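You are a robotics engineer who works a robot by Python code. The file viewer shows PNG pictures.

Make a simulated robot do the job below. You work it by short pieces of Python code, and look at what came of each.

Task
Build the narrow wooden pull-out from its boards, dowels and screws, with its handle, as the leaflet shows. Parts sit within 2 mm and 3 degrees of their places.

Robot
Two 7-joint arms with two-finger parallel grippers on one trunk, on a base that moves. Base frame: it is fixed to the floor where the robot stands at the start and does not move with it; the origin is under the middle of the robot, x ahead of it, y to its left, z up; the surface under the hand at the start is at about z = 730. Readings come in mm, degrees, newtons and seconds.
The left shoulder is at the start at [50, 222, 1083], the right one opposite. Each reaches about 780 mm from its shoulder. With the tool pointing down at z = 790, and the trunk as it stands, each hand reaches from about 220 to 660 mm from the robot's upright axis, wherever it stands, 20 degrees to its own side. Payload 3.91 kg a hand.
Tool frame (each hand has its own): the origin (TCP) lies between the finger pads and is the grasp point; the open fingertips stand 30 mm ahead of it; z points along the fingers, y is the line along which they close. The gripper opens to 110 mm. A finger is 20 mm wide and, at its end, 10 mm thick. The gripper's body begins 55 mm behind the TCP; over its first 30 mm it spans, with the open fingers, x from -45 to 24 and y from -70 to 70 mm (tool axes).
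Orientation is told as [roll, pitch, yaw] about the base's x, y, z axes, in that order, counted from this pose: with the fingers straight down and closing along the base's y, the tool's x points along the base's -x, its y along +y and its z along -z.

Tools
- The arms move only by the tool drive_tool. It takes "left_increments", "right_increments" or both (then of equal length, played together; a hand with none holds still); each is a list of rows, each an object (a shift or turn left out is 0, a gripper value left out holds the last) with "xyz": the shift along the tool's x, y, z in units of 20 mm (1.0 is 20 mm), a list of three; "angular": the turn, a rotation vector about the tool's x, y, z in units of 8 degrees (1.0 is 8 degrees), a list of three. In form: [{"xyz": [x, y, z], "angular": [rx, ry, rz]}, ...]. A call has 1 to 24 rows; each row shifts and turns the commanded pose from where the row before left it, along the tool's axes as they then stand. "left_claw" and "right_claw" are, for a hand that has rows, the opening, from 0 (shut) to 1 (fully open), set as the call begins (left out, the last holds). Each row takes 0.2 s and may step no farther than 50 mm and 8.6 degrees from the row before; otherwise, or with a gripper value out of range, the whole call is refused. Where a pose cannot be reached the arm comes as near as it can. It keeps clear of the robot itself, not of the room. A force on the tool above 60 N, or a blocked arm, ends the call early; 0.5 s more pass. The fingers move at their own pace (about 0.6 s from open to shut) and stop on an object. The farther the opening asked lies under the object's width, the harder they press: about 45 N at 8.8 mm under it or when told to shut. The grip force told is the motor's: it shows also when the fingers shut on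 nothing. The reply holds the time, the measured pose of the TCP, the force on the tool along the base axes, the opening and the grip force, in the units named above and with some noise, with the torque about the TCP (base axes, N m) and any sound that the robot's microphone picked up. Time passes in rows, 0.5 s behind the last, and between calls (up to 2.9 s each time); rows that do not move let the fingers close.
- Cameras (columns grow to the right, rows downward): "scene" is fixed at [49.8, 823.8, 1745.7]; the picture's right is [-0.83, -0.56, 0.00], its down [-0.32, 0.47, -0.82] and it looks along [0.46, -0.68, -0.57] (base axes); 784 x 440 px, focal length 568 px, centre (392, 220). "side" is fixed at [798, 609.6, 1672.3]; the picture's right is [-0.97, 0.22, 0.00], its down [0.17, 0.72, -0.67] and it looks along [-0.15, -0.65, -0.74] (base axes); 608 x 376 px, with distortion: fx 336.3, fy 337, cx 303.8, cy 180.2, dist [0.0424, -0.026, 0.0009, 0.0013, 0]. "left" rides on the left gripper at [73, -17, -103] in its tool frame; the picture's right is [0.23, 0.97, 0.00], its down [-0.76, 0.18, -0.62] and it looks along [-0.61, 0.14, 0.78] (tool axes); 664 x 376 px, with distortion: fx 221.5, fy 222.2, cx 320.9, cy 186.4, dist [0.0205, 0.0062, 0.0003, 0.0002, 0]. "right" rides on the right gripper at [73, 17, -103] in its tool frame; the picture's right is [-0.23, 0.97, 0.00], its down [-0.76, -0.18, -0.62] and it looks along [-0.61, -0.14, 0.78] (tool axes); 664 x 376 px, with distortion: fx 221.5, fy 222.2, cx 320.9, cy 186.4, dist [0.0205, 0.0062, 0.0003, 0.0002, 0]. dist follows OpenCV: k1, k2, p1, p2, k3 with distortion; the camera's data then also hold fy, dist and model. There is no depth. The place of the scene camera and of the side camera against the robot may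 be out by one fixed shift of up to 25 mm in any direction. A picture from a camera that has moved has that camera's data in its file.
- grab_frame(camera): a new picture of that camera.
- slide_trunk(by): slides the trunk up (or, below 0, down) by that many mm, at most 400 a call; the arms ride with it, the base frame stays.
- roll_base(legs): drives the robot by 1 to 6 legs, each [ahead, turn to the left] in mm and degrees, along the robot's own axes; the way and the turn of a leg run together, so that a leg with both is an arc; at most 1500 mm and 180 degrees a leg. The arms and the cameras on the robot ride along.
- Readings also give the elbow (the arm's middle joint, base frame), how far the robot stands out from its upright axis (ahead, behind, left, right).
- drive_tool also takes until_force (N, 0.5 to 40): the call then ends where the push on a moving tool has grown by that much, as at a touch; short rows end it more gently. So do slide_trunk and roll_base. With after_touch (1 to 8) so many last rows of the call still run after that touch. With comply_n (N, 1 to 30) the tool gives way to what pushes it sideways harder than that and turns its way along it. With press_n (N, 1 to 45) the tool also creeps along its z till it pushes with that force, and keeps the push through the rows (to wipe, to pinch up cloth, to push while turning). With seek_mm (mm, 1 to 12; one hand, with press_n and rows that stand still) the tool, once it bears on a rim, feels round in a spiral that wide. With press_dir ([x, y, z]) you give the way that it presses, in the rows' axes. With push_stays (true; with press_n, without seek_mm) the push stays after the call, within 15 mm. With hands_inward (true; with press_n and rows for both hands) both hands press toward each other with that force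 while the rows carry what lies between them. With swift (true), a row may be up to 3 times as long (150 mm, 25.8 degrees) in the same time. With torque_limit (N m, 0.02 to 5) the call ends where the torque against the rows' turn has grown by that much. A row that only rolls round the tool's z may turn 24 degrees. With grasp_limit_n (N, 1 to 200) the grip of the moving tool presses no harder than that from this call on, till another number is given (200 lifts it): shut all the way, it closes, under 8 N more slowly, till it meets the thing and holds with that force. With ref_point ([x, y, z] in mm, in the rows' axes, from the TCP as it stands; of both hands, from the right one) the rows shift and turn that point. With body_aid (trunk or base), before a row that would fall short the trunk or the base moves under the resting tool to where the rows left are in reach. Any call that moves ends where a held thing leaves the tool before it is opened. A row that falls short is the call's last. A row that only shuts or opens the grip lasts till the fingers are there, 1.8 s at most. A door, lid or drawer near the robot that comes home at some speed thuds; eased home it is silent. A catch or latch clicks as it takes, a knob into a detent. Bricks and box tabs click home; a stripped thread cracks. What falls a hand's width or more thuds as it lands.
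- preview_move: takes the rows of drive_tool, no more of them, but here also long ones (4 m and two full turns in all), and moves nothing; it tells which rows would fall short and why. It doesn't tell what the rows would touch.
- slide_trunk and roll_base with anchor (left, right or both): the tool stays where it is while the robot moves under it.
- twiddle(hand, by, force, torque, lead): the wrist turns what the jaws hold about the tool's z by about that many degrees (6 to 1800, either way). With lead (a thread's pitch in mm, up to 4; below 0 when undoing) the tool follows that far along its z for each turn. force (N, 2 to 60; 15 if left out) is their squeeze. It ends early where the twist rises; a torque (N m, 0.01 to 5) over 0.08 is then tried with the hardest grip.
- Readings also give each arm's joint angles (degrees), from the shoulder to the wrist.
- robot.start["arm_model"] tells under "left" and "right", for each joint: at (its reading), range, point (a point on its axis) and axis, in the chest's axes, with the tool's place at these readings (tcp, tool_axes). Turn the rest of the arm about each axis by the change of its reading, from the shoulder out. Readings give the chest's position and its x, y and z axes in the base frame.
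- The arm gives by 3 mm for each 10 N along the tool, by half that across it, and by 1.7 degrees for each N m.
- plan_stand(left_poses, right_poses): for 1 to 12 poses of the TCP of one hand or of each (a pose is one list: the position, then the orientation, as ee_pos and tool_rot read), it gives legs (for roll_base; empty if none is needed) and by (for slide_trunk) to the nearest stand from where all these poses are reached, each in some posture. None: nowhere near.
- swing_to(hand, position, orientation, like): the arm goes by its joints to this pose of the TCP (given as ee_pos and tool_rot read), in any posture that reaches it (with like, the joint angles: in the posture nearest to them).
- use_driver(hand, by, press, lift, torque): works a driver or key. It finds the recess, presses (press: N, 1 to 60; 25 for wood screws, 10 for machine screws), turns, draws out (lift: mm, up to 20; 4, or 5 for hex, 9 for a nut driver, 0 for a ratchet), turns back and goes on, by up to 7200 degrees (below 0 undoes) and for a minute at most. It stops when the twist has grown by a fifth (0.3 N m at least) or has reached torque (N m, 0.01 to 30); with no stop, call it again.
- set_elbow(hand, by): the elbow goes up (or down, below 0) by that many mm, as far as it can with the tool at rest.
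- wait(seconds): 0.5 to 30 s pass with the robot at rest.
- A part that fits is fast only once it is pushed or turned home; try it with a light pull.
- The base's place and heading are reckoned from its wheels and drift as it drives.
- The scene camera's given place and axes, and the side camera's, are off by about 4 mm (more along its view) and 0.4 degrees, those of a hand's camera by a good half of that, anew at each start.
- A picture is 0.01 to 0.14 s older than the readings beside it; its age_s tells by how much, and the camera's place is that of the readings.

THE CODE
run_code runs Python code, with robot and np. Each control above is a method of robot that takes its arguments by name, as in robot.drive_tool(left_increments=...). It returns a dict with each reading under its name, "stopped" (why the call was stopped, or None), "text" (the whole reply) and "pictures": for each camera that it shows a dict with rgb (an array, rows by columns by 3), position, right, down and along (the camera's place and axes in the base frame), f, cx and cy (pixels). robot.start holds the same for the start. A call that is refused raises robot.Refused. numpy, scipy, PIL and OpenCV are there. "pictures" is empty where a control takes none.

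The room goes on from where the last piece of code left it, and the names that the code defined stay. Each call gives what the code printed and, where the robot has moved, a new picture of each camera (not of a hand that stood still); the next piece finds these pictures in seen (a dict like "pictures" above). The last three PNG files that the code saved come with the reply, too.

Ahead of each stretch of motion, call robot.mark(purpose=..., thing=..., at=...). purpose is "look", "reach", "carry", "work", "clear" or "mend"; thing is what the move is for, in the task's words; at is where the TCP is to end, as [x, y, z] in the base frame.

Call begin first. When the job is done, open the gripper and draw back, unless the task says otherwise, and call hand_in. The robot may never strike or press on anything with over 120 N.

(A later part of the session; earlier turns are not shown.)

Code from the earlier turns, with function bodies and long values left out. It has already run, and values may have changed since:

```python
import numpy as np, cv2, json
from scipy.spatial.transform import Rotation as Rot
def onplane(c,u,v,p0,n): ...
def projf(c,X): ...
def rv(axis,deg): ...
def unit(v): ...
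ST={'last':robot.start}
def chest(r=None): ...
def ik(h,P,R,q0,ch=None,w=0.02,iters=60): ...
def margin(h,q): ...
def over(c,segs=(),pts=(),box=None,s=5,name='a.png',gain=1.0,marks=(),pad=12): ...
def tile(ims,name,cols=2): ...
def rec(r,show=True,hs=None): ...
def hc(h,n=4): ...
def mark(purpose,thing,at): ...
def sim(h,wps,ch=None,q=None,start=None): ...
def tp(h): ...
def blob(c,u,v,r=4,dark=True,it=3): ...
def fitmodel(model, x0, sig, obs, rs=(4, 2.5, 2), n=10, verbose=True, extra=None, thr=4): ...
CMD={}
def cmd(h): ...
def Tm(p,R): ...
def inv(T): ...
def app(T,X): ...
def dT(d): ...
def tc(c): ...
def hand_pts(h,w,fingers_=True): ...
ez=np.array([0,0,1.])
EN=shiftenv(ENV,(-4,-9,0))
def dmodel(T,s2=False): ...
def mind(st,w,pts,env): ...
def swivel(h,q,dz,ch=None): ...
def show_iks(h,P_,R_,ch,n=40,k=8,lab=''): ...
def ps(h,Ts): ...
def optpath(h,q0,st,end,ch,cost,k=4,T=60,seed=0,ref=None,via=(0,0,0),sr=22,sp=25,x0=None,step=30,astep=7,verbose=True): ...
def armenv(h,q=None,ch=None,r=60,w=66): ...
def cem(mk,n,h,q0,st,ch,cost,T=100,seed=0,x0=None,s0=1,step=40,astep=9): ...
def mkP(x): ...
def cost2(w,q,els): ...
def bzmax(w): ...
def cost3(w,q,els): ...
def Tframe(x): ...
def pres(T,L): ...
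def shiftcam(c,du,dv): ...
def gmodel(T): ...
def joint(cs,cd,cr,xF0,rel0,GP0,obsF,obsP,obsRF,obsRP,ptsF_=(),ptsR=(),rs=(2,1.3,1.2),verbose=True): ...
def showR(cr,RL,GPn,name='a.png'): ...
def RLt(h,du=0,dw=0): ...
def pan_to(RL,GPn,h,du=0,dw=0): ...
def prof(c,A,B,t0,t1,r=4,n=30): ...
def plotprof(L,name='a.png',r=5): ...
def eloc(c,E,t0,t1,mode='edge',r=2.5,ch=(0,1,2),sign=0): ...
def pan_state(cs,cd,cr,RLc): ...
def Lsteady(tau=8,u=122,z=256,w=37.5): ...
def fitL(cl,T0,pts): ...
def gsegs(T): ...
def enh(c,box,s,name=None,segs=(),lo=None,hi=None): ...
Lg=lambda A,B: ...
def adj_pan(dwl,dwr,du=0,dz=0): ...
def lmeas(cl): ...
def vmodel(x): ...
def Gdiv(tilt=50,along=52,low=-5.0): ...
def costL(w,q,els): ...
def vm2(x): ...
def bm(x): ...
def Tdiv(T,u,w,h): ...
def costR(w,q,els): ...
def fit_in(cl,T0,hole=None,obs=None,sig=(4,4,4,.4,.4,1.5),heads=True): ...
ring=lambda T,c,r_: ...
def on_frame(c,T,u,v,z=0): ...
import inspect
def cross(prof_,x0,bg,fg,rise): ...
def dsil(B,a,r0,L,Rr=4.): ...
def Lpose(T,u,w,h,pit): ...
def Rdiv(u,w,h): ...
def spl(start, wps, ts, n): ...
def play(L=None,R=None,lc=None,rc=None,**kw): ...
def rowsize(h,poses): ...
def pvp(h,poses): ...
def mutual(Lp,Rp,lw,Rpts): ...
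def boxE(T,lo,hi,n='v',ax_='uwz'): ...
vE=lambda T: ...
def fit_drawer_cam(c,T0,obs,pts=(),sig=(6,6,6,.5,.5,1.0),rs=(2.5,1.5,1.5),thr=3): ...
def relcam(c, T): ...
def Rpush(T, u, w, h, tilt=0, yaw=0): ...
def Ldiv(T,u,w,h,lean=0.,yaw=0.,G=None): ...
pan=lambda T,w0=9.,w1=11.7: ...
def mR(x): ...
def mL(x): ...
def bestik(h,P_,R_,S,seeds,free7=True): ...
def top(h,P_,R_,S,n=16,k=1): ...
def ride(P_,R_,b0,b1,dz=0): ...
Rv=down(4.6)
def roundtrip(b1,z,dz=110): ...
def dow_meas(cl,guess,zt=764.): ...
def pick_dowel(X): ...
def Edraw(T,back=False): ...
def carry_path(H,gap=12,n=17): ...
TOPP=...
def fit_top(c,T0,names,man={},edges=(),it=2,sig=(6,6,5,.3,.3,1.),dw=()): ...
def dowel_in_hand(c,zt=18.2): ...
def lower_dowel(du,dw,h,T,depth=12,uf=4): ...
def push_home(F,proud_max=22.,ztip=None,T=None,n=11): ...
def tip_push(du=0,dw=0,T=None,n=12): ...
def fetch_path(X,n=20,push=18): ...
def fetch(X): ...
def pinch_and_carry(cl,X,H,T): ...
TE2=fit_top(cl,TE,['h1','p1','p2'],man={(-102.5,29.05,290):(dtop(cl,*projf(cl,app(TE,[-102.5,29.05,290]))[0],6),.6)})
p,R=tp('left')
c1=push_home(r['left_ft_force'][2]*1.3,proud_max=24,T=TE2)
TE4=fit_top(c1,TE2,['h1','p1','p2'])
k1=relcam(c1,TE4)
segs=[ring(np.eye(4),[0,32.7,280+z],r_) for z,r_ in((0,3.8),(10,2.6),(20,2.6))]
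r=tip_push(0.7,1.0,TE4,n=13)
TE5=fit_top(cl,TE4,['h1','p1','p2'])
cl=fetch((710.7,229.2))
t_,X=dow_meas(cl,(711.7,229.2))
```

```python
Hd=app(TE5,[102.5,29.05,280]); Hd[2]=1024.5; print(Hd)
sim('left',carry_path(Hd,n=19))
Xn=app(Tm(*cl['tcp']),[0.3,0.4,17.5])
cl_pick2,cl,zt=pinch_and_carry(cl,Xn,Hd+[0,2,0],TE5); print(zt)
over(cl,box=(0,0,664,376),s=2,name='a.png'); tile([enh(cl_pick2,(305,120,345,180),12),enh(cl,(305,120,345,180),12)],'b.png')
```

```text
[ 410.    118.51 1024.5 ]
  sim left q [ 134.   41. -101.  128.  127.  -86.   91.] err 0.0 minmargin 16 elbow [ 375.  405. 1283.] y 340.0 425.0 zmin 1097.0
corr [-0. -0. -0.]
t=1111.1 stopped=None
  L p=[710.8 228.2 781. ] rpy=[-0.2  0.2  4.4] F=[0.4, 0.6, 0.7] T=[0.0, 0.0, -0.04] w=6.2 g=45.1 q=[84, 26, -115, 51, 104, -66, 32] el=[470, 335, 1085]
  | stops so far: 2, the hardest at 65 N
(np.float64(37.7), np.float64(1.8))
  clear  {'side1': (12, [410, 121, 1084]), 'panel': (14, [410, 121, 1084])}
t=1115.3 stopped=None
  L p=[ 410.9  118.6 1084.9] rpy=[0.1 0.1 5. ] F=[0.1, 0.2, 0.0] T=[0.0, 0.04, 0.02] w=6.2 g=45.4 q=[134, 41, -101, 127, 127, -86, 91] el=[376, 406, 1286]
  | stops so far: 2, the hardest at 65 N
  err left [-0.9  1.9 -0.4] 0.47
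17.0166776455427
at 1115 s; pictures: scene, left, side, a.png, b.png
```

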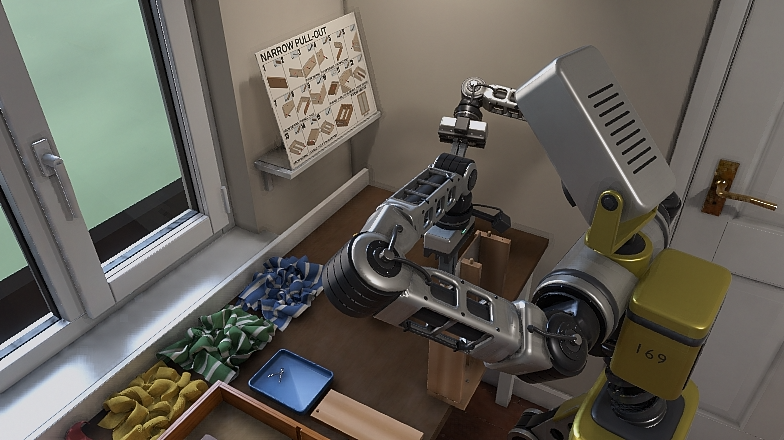

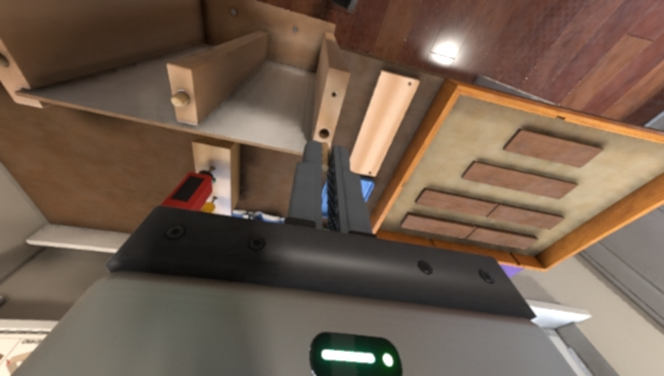

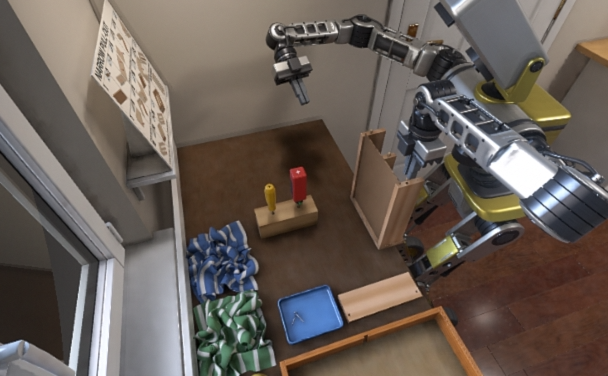

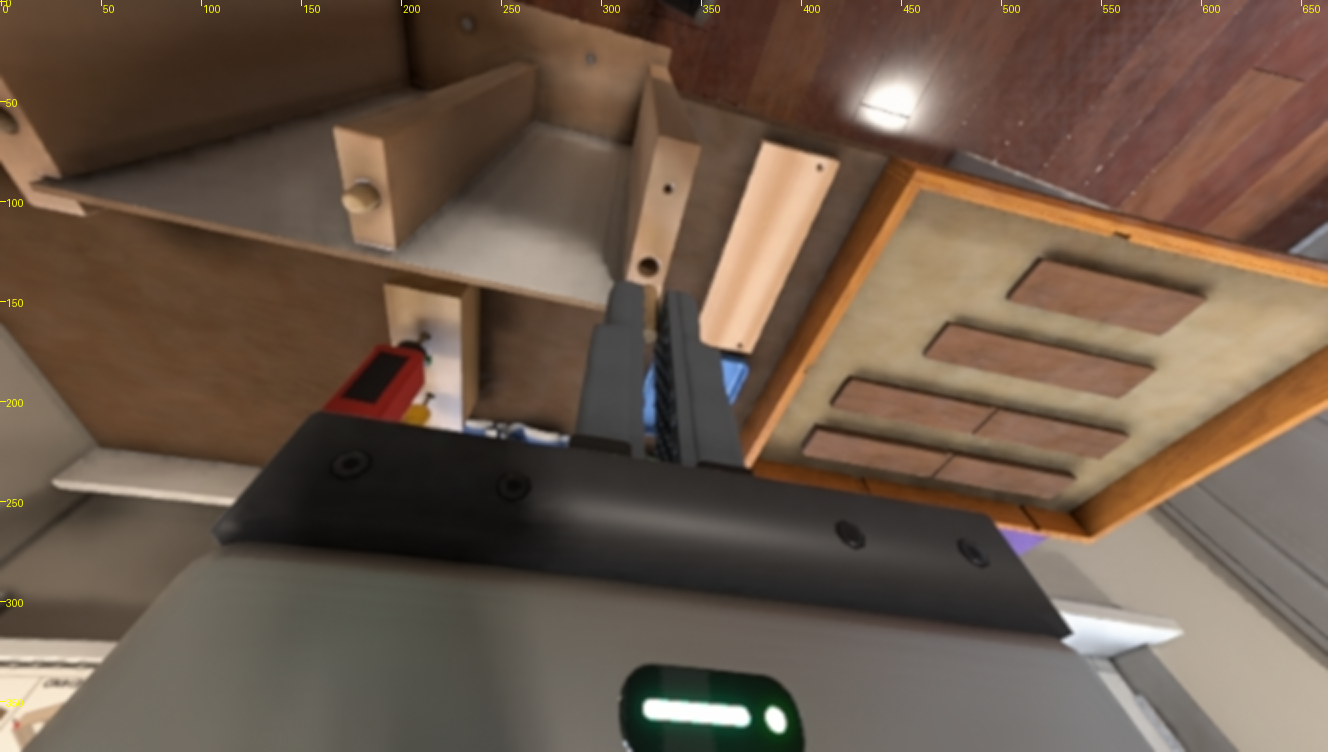

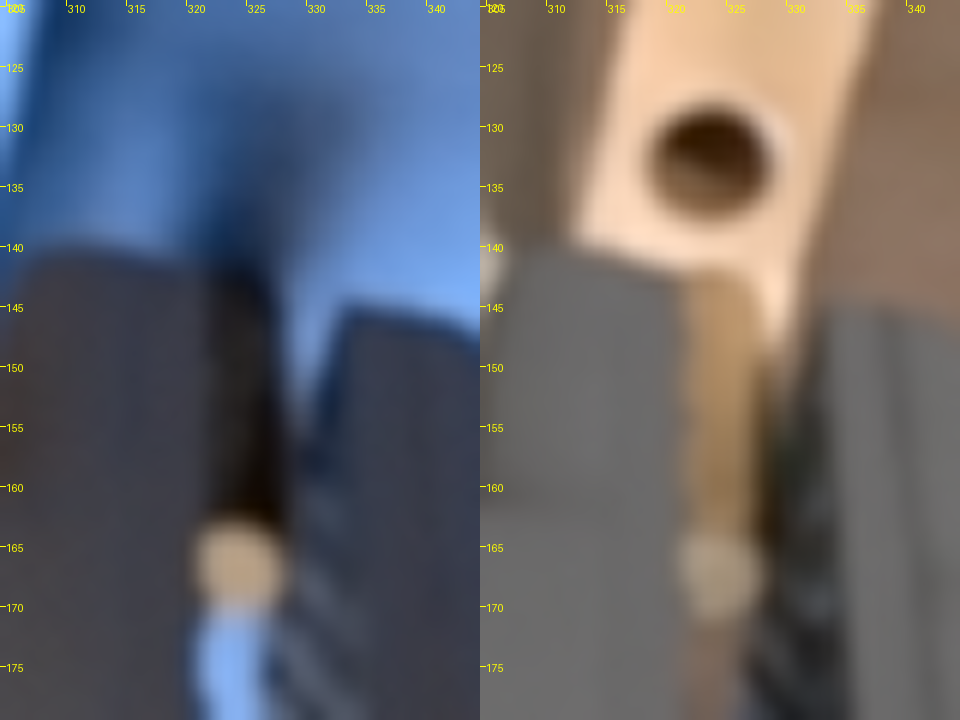

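```python
T0=fit_top(cl,TE5,[],man={'h1':((323.6,132.9),.3),'p1':((333.5,94),.3),(0,32.7,290):((176.5,100.5),.8),(-7.5,52.7,280):((166,62.5),1),(7.5,12.7,280):((197,124),1)},it=1)
def mT(T):
    E=dmodel(T); E.update(vE(T@dT([0,32.7,0,0,0,0]))); return E
def fit_top2(c,T0,edges,pts,sig=(3,3,3,.3,.3,.7)):
    Tl=T0@dT([0,0,280,0,0,0]); mk=lambda x:Tl@dT(x)@dT([0,0,-280,0,0,0])
    P=np.array([p for p,_,_ in pts],float); U=np.array([u for _,u,_ in pts],float); W=np.array([w for _,_,w in pts])[:,None]
    x=fitmodel(lambda x:mT(mk(x)),np.zeros(6),sig,[(c,k,t) for k,t in edges],rs=(2.5,1.5),thr=3,extra=lambda x:((projf(c,app(mk(x),P))-U)/W).ravel())
    print((projf(c,app(mk(x),P))-U).round(2).tolist()); return mk(x)
ed=[('vw01',(.6,.95)),('vw11',(.1,.9)),('vu11',(.2,.8)),('aw01',(.4,.9)),('aw11',(.3,.9)),('au11',(.2,.8))]
TE=fit_top2(cl,T0,ed,[(TOPP['h1'][0],(323.6,132.9),.15),(TOPP['p1'][0],blob(cl,333.5,94,4),.15)])
Tn=Tm(*cl['tcp']); t_=tc(cl)
Xt=onplane(t_,324.1,167.3,[0,0,17.0],[0,0,1.]); Bt=Xt+[0,-.2,30]; print(Bt.round(2))
ft=app(inv(TE)@Tn,Bt); hr=on_frame(cl,TE,323.6,132.9,280); print('foot',ft.round(2),'hole',hr.round(2),app(TE,[0,0,280]).round(1))
segs=[ring(np.eye(4),Xt,2.6),ring(np.eye(4),Bt-[0,0,4],3.7),ring(np.eye(4),Bt,2.6),ring(inv(Tn)@TE,[102.5,29.05,280],3.7),ring(inv(Tn)@TE,[0,32.7,290],2.6),ring(inv(Tn)@TE,[0,32.7,280],3.7)]
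tile([enh(t_,(308,125,342,175),14,segs=segs),enh(t_,(160,75,200,125),14,segs=segs)],'a.png')
```

```text
fit [-0.08 -0.   -2.07 -0.02 -0.04 -0.08] {'h1': [-0.17, -0.08], 'p1': [0.11, 0.04], (0, 32.7, 290): [-0.18, 0.31], (-7.5, 52.7, 280): [-0.16, -1.06], (7.5, 12.7, 280): [1.02, 1.23]}
fit [ 0.24 -0.65  0.46  0.02  0.17  0.29] [('vw01', 10, 0.08, 0.04), ('vw11', 10, -0.2, 0.11), ('vu11', 10, -0.02, 0.12), ('aw01', 10, 0.06, 0.11), ('aw11', 10, 0.16, 0.23), ('au11', 10, 0.23, 0.05)]
[[-0.09, 0.18], [0.11, 0.13]]
[-1.28  0.16 47.  ]
foot [102.64  27.16 295.56] hole [102.52  29.21 280.  ] [ 447.7   18.8 1023.3]
at 1115 s; pictures: a.png
```

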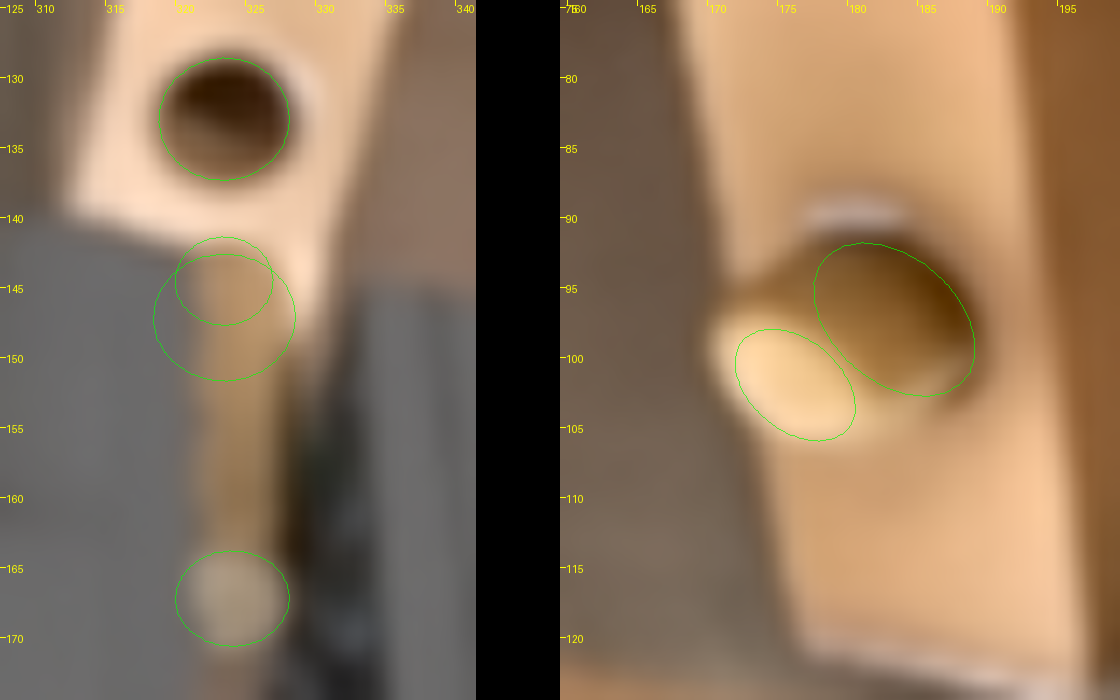

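```python
r=lower_dowel(-0.1,1.8,15.5,TE)
cl=hc('left',8); TE2=fit_top2(cl,TE,ed,[(TOPP['p1'][0],blob(cl,*projf(cl,app(TE,TOPP['p1'][0]))[0],5),.15)]); Tn=Tm(*cl['tcp'])
print('foot in drawer',app(inv(TE2)@Tn,Bt).round(2),app(TE2,[0,0,280]).round(1))
segs=[ring(np.eye(4),Xt,2.6),ring(np.eye(4),Bt-[0,0,4],3.7),ring(np.eye(4),Bt,2.6)]
tile([enh(tc(cl),(308,125,342,175),14,segs=segs+[ring(inv(Tn)@TE2,[102.5,29.05,280],3.7)]),enh(tc(cl),(308,125,342,175),14)],'a.png')
```

```text
t=1117.0 stopped=stopped in row 6 (left hand): the force on the tool changed by as much as was asked; the commanded pose now lies on the row's line, as far along as the tool got
  L p=[ 409.3  119.  1072.4] rpy=[0.1 0.2 4.9] F=[0.3, 0.5, 0.5] T=[-0.02, -0.03, 0.0] w=6.2 g=44.9 q=[132, 41, -102, 129, 125, -84, 92] el=[378, 406, 1279]
  | stops so far: 2, the hardest at 65 N | stopped in row 6 (left hand): the force on the tool changed by as much as was asked; the commanded pose now lies on the row's line, as far along as the tool got
  err left [ -1.1   1.2 -15.4] 0.42
went 12.5 of gap 15.5
fit [ 0.46  0.18  0.79 -0.08  0.01 -0.18] [('vw01', 10, 0.09, 0.04), ('vw11', 10, -0.16, 0.16), ('vu11', 10, -0.02, 0.16), ('aw01', 10, 0.05, 0.18), ('aw11', 10, 0.02, 0.31), ('au11', 10, 0.2, 0.03)]
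[[-0.05, 0.29]]
foot in drawer [102.74  28.99 282.37] [ 447.5   19.3 1024.1]
at 1117 s; pictures: scene, left, side, a.png
```

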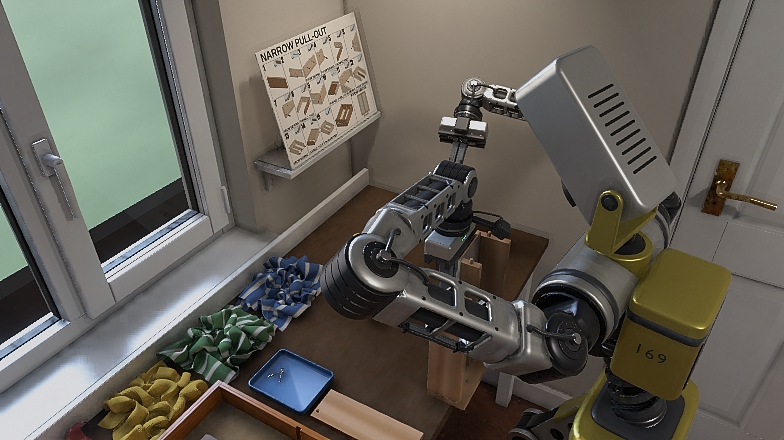

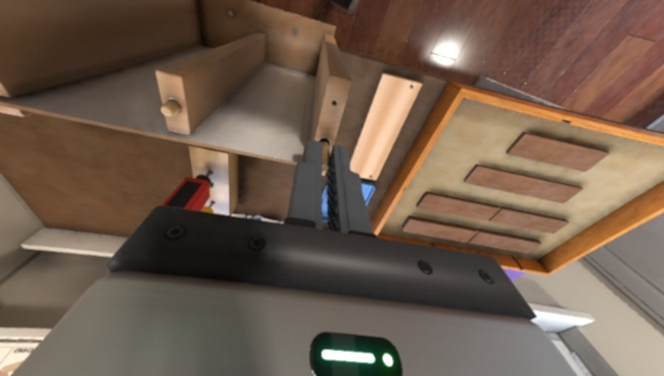

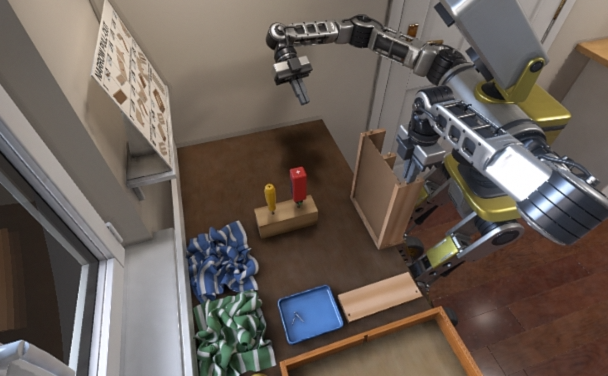

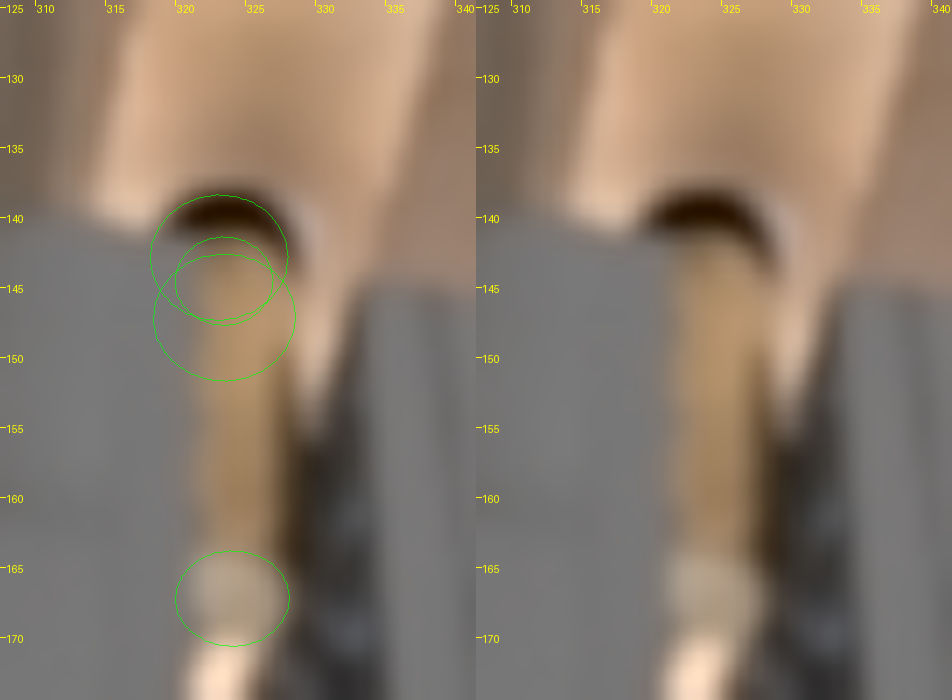

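```python
CMD.pop('left',None); p,R=cmd('left'); d=TE2[:3,:3]@np.array([0,1.3,0])
Lp=[(p+d*f_+[0,0,z_],R) for f_,z_ in((.6,.8),(1,.6),(1,-.5),(1,-2),(1,-3.5),(1,-5),(1,-6.5),(1,-8),(1,-9.5),(1,-11))]
mark('carry','dowel',Lp[-1][0]); r=play(L=Lp,until_force=4); print('went',(p-tp('left')[0]).round(1))
cl=hc('left',8); TE3=fit_top2(cl,TE2,ed,[(TOPP['p1'][0],blob(cl,*projf(cl,app(TE2,TOPP['p1'][0]))[0],5),.15)]); Tn=Tm(*cl['tcp'])
print('foot in drawer',app(inv(TE3)@Tn,Bt).round(2))
tile([enh(tc(cl),(308,125,342,175),14,segs=segs+[ring(inv(Tn)@TE3,[102.5,29.05,280],3.7)]),enh(tc(cl),(308,125,342,175),14)],'a.png')
```

```text
t=1119.0 stopped=stopped in row 8 (left hand): the force on the tool changed by as much as was asked; the commanded pose now lies on the row's line, as far along as the tool got
  L p=[ 407.7  118.  1067.1] rpy=[-0.1  0.2  5. ] F=[0.8, -0.3, -2.0] T=[-0.05, 0.06, 0.0] w=6.2 g=44.6 q=[132, 41, -102, 130, 125, -83, 92] el=[381, 404, 1277]
  | stops so far: 2, the hardest at 65 N | stopped in row 8 (left hand): the force on the tool changed by as much as was asked; the commanded pose now lies on the row's line, as far along as the tool got
  err left [ 0.3  1.  -5.7] 0.2
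went [1.6 1.1 5.3]
fit [-0.86 -0.03 -0.73 -0.08  0.04 -0.  ] [('vw01', 10, 0.12, 0.04), ('vw11', 10, -0.19, 0.11), ('vu11', 10, 0.0, 0.13), ('aw01', 9, 0.01, 0.2), ('aw11', 7, 0.05, 0.24), ('au11', 10, 0.21, 0.07)]
[[-0.07, 0.43]]
foot in drawer [102.54  30.74 277.94]
at 1119 s; pictures: scene, left, side, a.png
```

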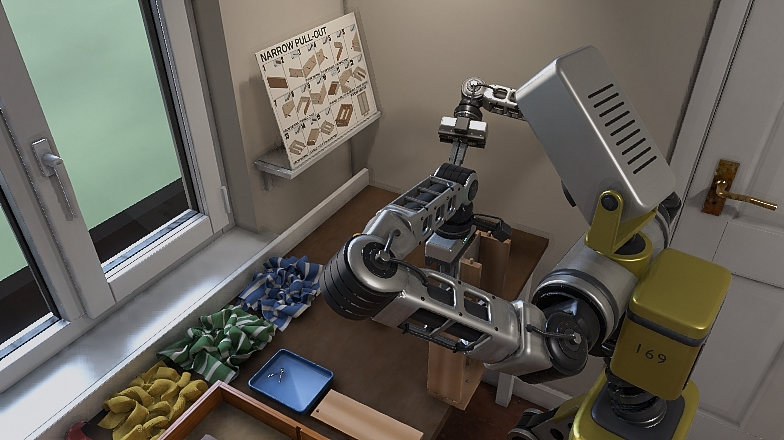

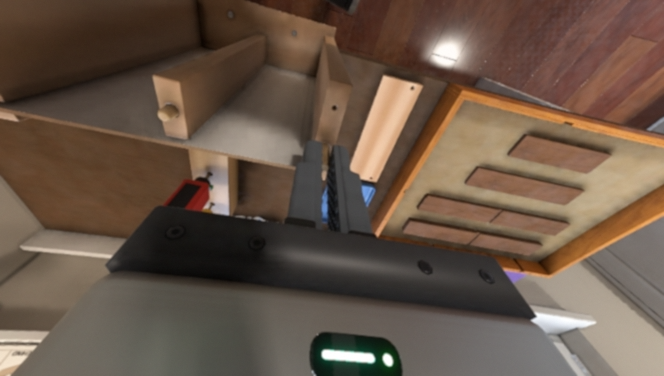

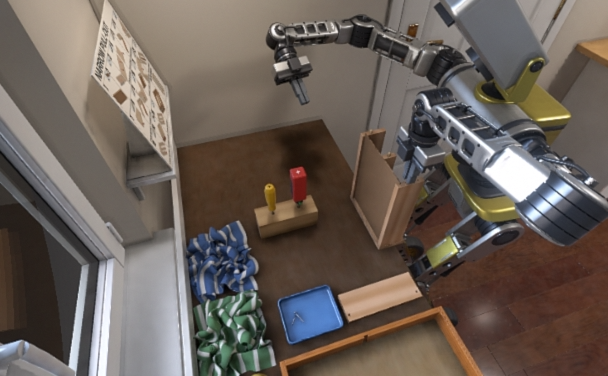

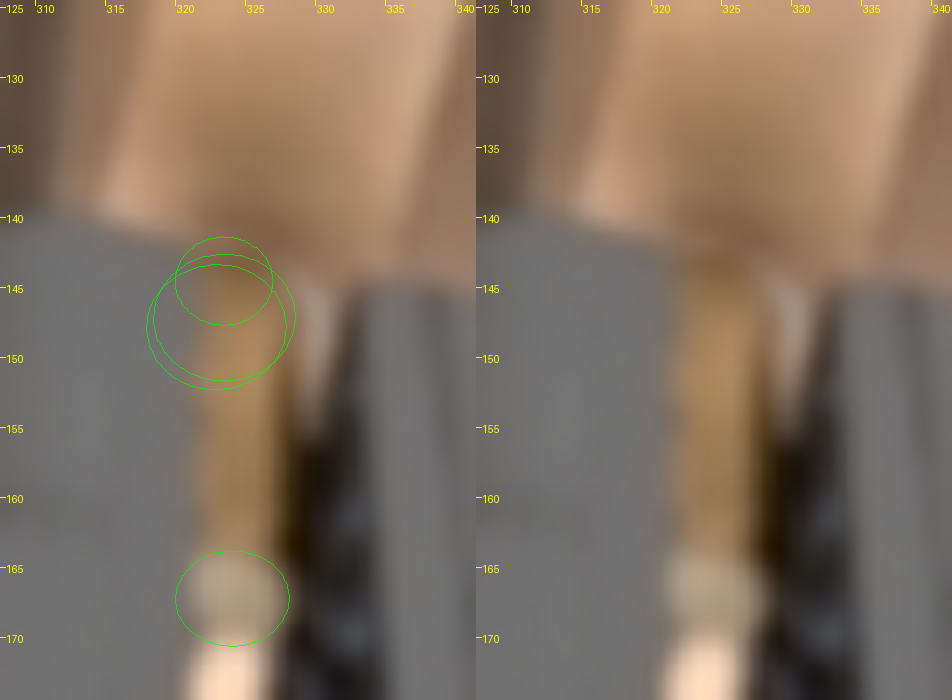

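```python
p,R=tp('left'); mark('work','dowel',p+[0,0,-11])
r=robot.drive_tool(left_increments=[{'xyz':[0,0,0]}]*6,press_n=28); rec(r,True,['left']); CMD.pop('left',None)
print('went',(p-tp('left')[0]).round(1))
c1=push_home(r['left_ft_force'][2]*1.2,proud_max=22,T=TE3)
TE4=fit_top2(c1,TE3,ed,[(TOPP['p1'][0],blob(c1,*projf(c1,app(TE3,TOPP['p1'][0]))[0],5),.15)]); k1=relcam(c1,TE4)
segs=[ring(np.eye(4),[102.5,29.05,280+z],r_) for z,r_ in((0,3.8),(10,2.6),(20,2.6))]
tile([enh(k1,(300,115,350,175),11,segs=segs),enh(k1,(300,115,350,175),11)],'a.png'); print(app(inv(TE4)@Tm(*c1['tcp']),[0,0,30]).round(1))
```

```text
t=1120.5 stopped=None
  L p=[ 407.9  118.6 1058.7] rpy=[-0.2 -0.3  5.1] F=[-0.6, 1.6, 22.6] T=[0.05, 0.01, 0.03] w=6.1 g=44.4 q=[131, 41, -103, 131, 123, -82, 93] el=[384, 406, 1273]
  | stops so far: 2, the hardest at 65 N
went [-0.2 -0.6  8.4]
t=1121.2 stopped=None
  L p=[ 409.9  119.  1059.7] rpy=[0. 0. 5.] F=[-0.6, -2.2, -3.0] T=[-0.04, -0.08, 0.05] w=6.0 g=45.2 q=[131, 41, -103, 131, 123, -82, 93] el=[385, 405, 1273]
  | stops so far: 2, the hardest at 65 N
  err left [-2.  -0.4  8.8] 0.4
unloaded F [-0.6, -2.2, -3.0]
t=1122.8 stopped=None
  L p=[ 408.8  118.  1078.6] rpy=[-0.  -0.   4.9] F=[-0.5, -0.7, -0.2] T=[-0.03, 0.01, -0.04] w=16.0 g=0.0 q=[132, 41, -101, 129, 126, -85, 92] el=[379, 407, 1281]
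  | stops so far: 2, the hardest at 65 N
  err left [-0.9  0.6  8.4] 0.37
fit [-0.71 -0.34  0.42 -0.11 -0.13 -0.07] [('vw01', 10, 0.11, 0.04), ('vw11', 10, -0.15, 0.13), ('vu11', 10, -0.01, 0.21), ('aw01', 10, 0.01, 0.08), ('aw11', 10, 0.13, 0.26), ('au11', 10, 0.11, 0.07)]
[[0.04, 0.12]]
[102.8  31.  305.8]
at 1123 s; pictures: scene, left, side, a.png
```

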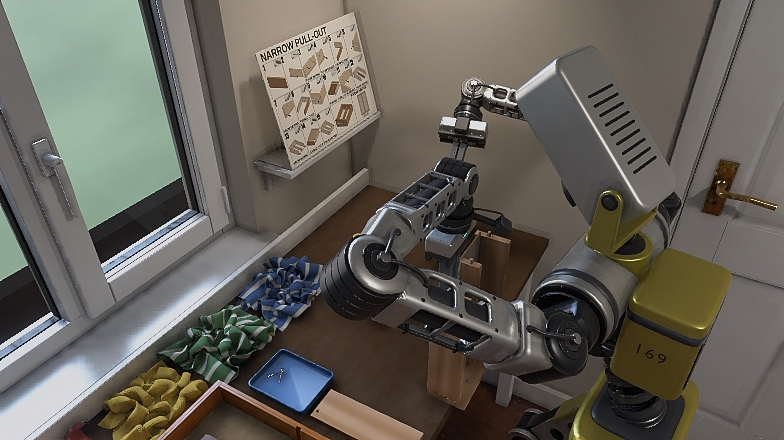

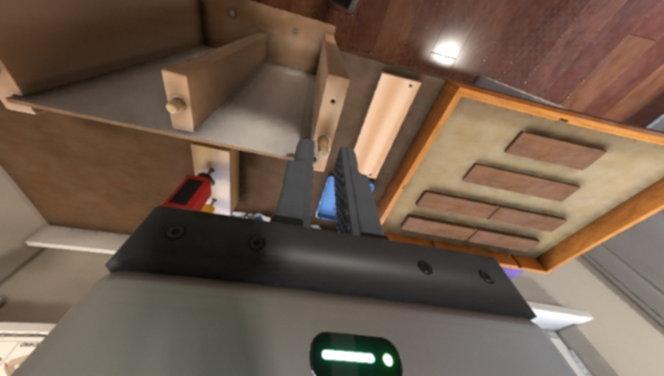

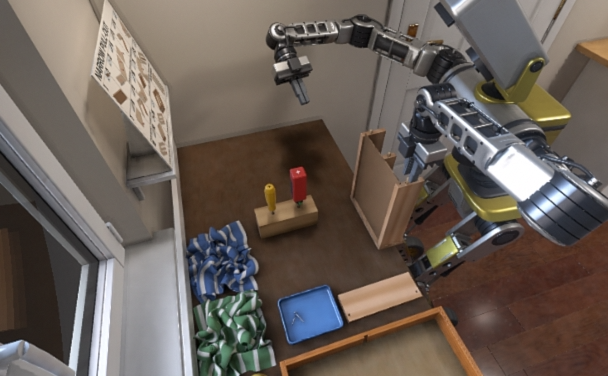

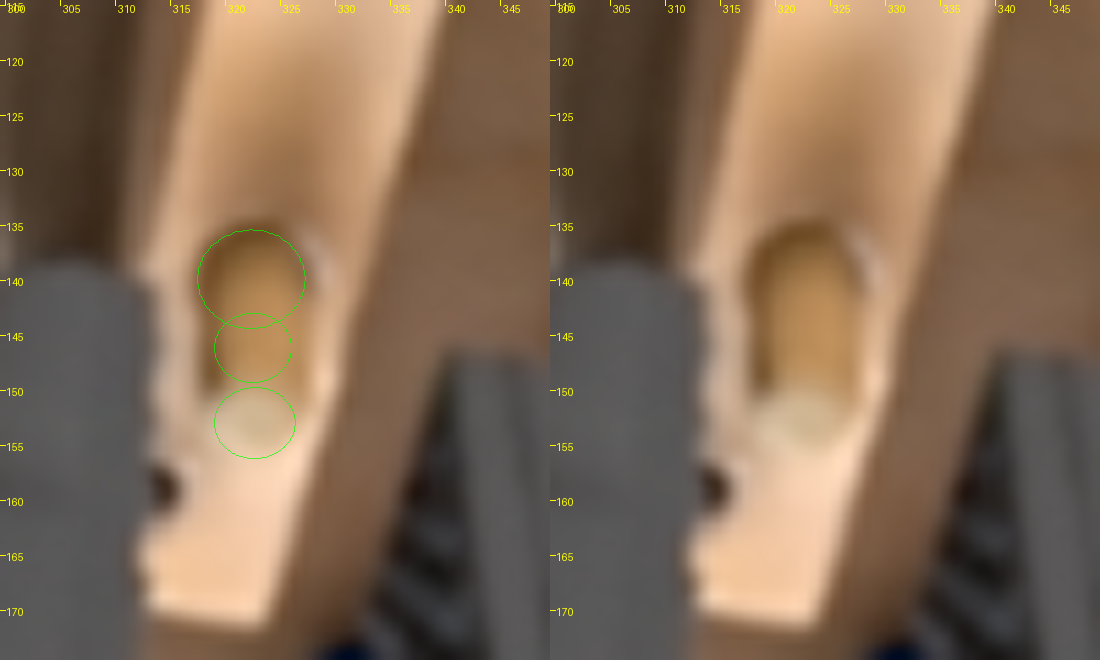

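```python
r=tip_push(0.3,-1.5,TE4,n=13)
cl=hc('left',8); TE5=fit_top2(cl,TE4,ed[:3]+[('aw01',(.55,.9)),('aw11',(.55,.9)),('au11',(.2,.8))],[(TOPP['p1'][0],blob(cl,*projf(cl,app(TE4,TOPP['p1'][0]))[0],5),.15)]); print('tips',app(inv(TE5)@Tm(*cl['tcp']),[0,0,30]).round(1))
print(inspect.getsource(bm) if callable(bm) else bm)
over(cl,box=(330,55,450,200),s=7,name='a.png');
```

```text
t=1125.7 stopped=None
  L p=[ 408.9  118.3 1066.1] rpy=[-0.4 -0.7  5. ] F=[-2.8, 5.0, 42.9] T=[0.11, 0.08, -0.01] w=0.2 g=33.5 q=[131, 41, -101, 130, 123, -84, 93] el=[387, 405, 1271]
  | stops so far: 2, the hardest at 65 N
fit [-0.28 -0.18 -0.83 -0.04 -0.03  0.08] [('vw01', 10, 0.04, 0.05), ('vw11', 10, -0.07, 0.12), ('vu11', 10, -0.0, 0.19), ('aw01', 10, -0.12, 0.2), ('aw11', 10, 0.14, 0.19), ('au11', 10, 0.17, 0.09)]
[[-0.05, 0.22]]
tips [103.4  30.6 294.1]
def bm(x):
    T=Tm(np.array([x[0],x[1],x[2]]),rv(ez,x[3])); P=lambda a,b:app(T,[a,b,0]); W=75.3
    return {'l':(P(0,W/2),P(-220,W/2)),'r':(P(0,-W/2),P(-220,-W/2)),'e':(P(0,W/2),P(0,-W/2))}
at 1126 s; pictures: scene, left, side, a.png
```

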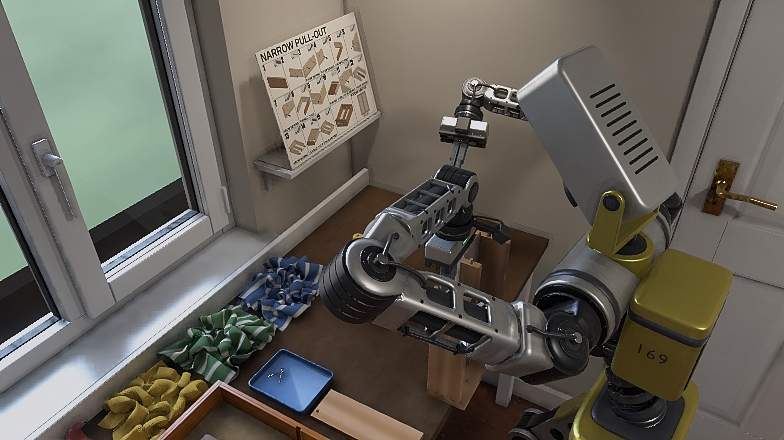

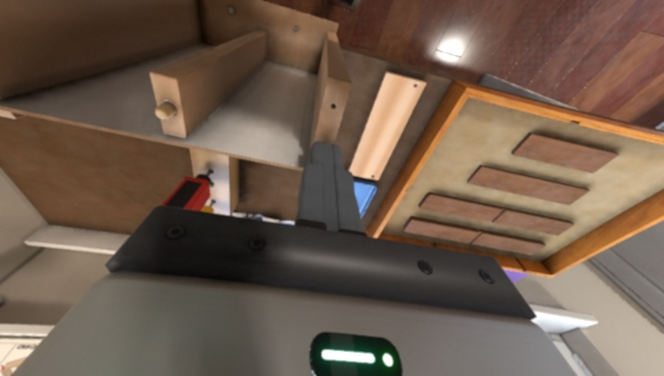

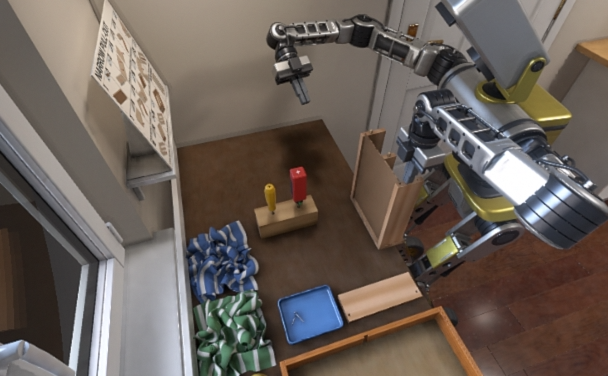

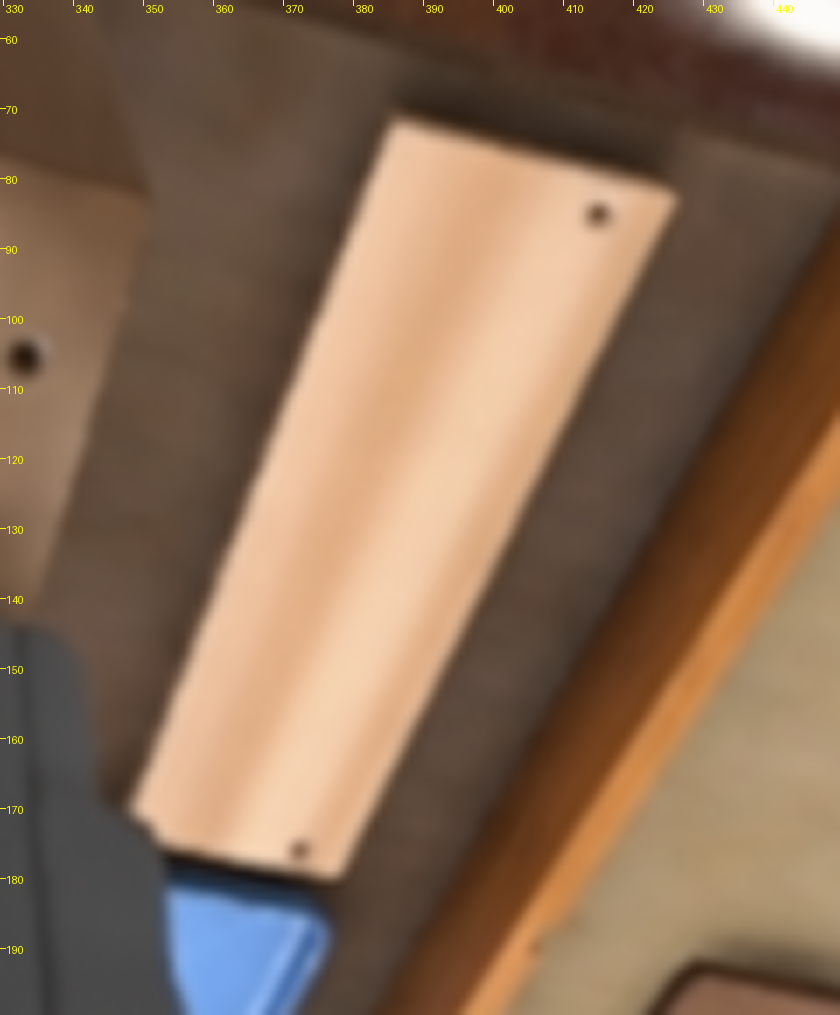

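```python
pm,Rm=tp('left'); CMD['left']=(pm-[0,0,18],Rv)
mark('clear','dowel',pm+[8,8,28])
r=play(L=[(pm+[0,0,-6],Rv),(pm+[0,0,10],Rv),(pm+[8,8,28],Rv)]); CMD.pop('left',None)
cl=hc('left',8); TE6=fit_top2(cl,TE5,ed,[(TOPP['p1'][0],blob(cl,*projf(cl,app(TE5,TOPP['p1'][0]))[0],5),.15)]); k1=relcam(cl,TE6)
segs=[ring(np.eye(4),[102.5,29.05,280+z],r_) for z,r_ in((0,3.8),(10,2.6),(14,2.6))]+[ring(np.eye(4),[0,32.7,280+z],r_) for z,r_ in((0,3.8),(10,2.6))]
u,v=projf(k1,[102.5,29.05,285])[0].astype(int); bx=(u-18,v-18,u+18,v+18); u,v=projf(k1,[0,32.7,285])[0].astype(int); bx2=(u-18,v-18,u+18,v+18)
tile([enh(k1,bx,13,segs=segs),enh(k1,bx,13),enh(k1,bx2,13,segs=segs),enh(k1,bx2,13)],'a.png')
```

```text
t=1127.2 stopped=None
  L p=[ 418.1  127.6 1093.3] rpy=[ 0.1 -0.1  4.9] F=[0.2, 0.3, -0.1] T=[0.01, 0.0, -0.01] w=0.2 g=33.9 q=[132, 43, -99, 126, 127, -89, 90] el=[376, 414, 1278]
  | stops so far: 2, the hardest at 65 N
  err left [-1.1 -1.3  0.8] 0.35
fit [ 2.01 -0.55  0.18 -0.05 -0.04  0.14] [('vw01', 0), ('vw11', 10, -0.0, 0.13), ('vu11', 10, -0.02, 0.17), ('aw01', 10, -0.03, 0.06), ('aw11', 10, 0.15, 0.1), ('au11', 10, 0.06, 0.05)]
[[0.07, 0.07]]
at 1127 s; pictures: scene, left, side, a.png
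```

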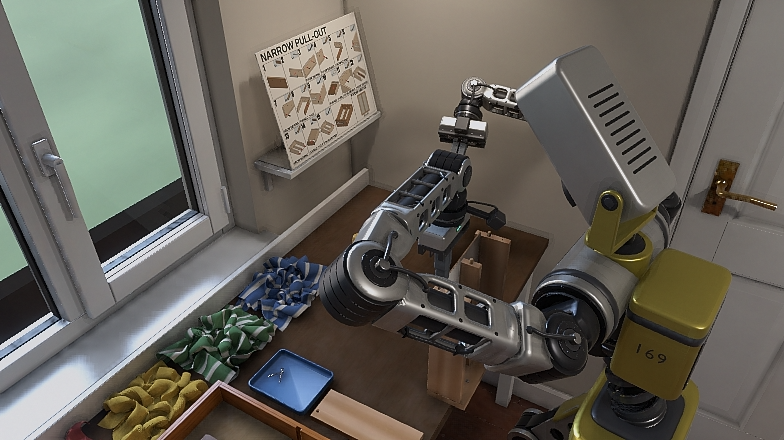

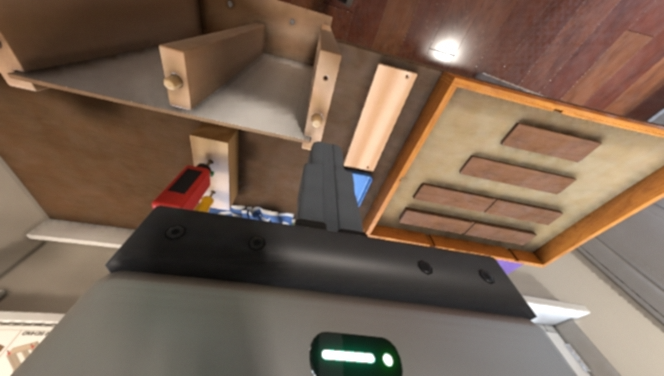

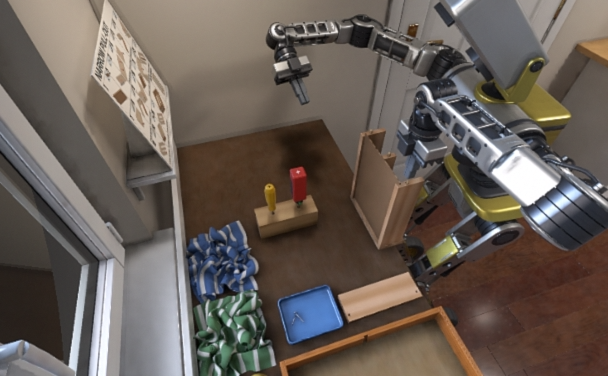

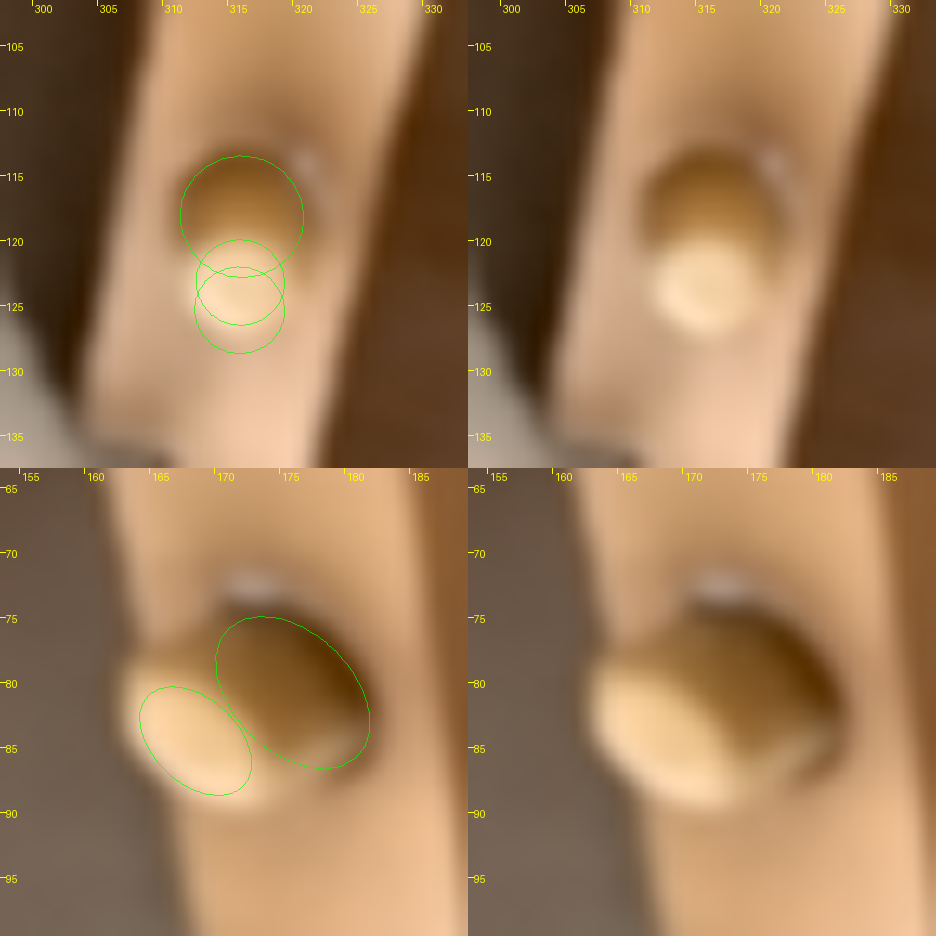

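```python
bE=lambda T: boxE(T,(-110,0,-15),(110,75,0),'k')   # back frame: origin on outer face, X=u, Y=w
K0=Tm(np.array([498.5,231.,745.]),rv(ez,5.))
x=fitmodel(lambda x:bE(K0@dT(x)),np.zeros(6),(8,8,1,.1,.1,2),[(cl,'ku01',(.1,.9)),(cl,'ku11',(.1,.9)),(cl,'kw01',(.15,.85)),(cl,'kw11',(.15,.85))],rs=(5,3,1.5),thr=4)
K1=K0@dT(x); print(K1[:3,3].round(1),np.degrees(np.arctan2(K1[1,0],K1[0,0])).round(2),'centre',app(K1,[0,37.5,0]).round(1))
for u_ in(102.5,-102.5):
    b=blob(cl,*projf(cl,app(K1,[u_,59.1,0]))[0],3); print(on_frame(cl,K1,*b).round(1))
over(cl,segs=[np.array(v) for v in bE(K1).values()],box=(330,50,450,190),s=6,name='a.png')
TDz=TE6.copy(); TDz[:3,:3]=rv(ez,np.degrees(np.arctan2(TE6[1,0],TE6[0,0]))); TDz[:3,3]=app(TE6,[0,0,280])-[0,0,280]; TDz[2,3]=744.5; print(TDz[:3,3].round(1),np.degrees(np.arctan2(TDz[1,0],TDz[0,0])).round(2))
def Rsteady(T,tau=0,u=-120,z=255,w=37.5):
    zt=np.array([np.cos(np.radians(tau)),0,-np.sin(np.radians(tau))]); xt=np.array([np.sin(np.radians(tau)),0,np.cos(np.radians(tau))]); X=T@Tm(np.array([u,w,z]),np.stack([xt,np.cross(zt,xt),zt],1)); return X[:3,3],X[:3,:3]
Sn=chest(); print(ST['last']['right_joint angles'],Sn[0])
for tau in(0,12): show_iks('right',*Rsteady(TDz,tau),Sn,lab=tau,k=10)
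```

```text
fit [-0.52  1.12  3.96  0.03 -0.02 -0.02] [('ku01', 10, 0.2, 0.06), ('ku11', 10, -0.22, 0.09), ('kw01', 10, -0.06, 0.08), ('kw11', 10, 0.12, 0.1)]
[497.9 232.1 749. ] 4.98 centre [494.6 269.4 749. ]
[100.6  58.1  -0. ]
[-101.4   58.2    0. ]
[448.6  19.5 744.5] 94.7
[99.8, 48.6, -93.5, 64.7, -30.6, 95.9, 93.2] [ 122.8   21.3 1122. ]
0
    19 [6, 12, 7, 122, -70, 96, -51] [200, -274, 835]
    22 [5, 17, 4, 122, -68, 92, -53] [195, -296, 841]
    22 [9, 48, -17, 122, -47, 64, -71] [191, -426, 926]
    22 [19, 60, -33, 122, -33, 55, -83] [203, -462, 979]
    22 [19, 60, -33, 122, -33, 55, -83] [204, -462, 980]
12
    9 [11, 9, 9, 125, 101, -106, 137] [230, -261, 839]
    19 [10, 24, 1, 125, -72, 92, -47] [215, -329, 858]
    19 [10, 31, -3, 125, -69, 85, -50] [210, -362, 875]
    19 [12, 41, -9, 125, -63, 76, -54] [207, -401, 903]
    19 [24, 62, -31, 125, -46, 57, -68] [214, -466, 991]
    19 [27, 64, -35, 125, -44, 55, -70] [215, -471, 1002]
    9 [62, 73, -77, 125, 155, -46, 93] [232, -489, 1076]
at 1127 s; pictures: a.png
```

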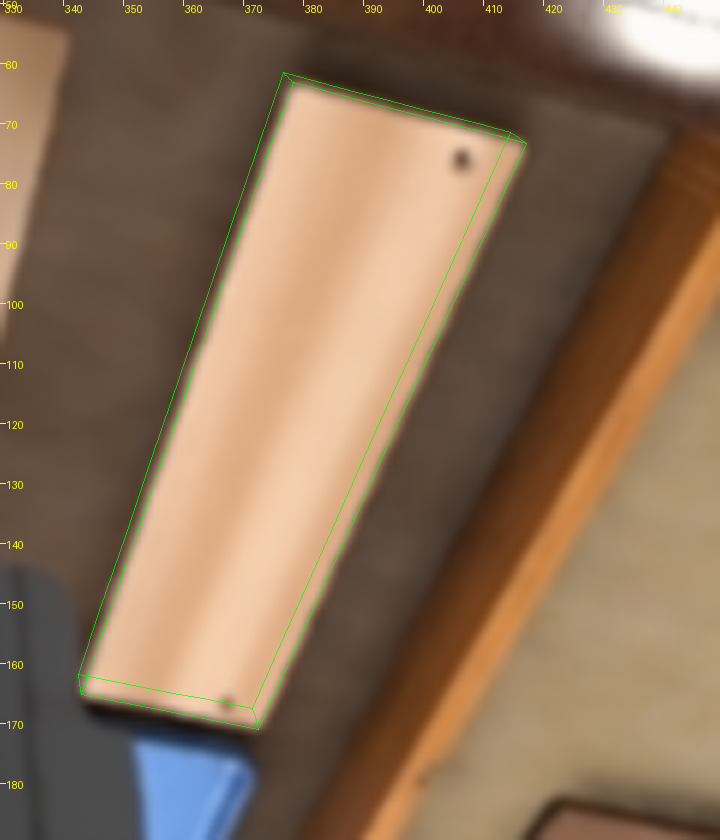

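```python
qR=np.array(ST['last']['right_joint angles']); stR=tp('right')
preR=Rsteady(TDz,5,u=-175,z=262); 
d=Rot.from_matrix(preR[1]@stR[1].T).as_rotvec(); print(np.degrees(d).round(),np.degrees(np.linalg.norm(d)))
EnvR={**Edraw(TDz),**{k:EN[k] for k in('red','yellow','wall')}}
HPR=hand_pts('right',95)[::3]
def costR(w,q,els): return max(0,-455-els[:,1].min())*3+max(0,30-mind(stR,w,HPR,EnvR))*5+max(0,25-margin('right',q).min())*2
res={}
for name,q0 in(('as is',qR),('low',swivel('right',qR,-150,Sn))):
    print(name,q0.round(),ik('right',*stR,q0,Sn)[3][3].round())
    for sg in(1,-1):
        res[name,sg]=optpath('right',q0,stR,preR,Sn,costR,T=22,ref=unit(d)*sg if sg<0 else None)
```

```text
[  28. -163.   60.] 176.33197611912772
as is [100.  49. -94.  65. -31.  96.  93.] [ 350. -428. 1157.]
opt 144 340 (181, 207) [ 41.  77. -56. 119. -17.  59. -96.] 0.0 19 [ 197. -494. 1067.] ymin -494.0
opt 72 1992 (184, 203) [ 107.   70. -145.  139.   62.   27.  170.] 157.2 2 [ 247. -488. 1139.] ymin -488.0
low [ 72.  39. -36.  65. -63. 113. 110.] [ 375. -398. 1063.]
opt 144 259 (181, 205) [  8.  26.  10. 119. -61.  96. -53.] 0.0 9 [ 202. -341.  861.] ymin -452.0
opt 72 1992 (184, 203) [ 107.   70. -145.  139.   62.   27.  170.] 157.2 2 [ 247. -488. 1139.] ymin -488.0
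at 1127 s; pictures: none, as the robot has not moved
```

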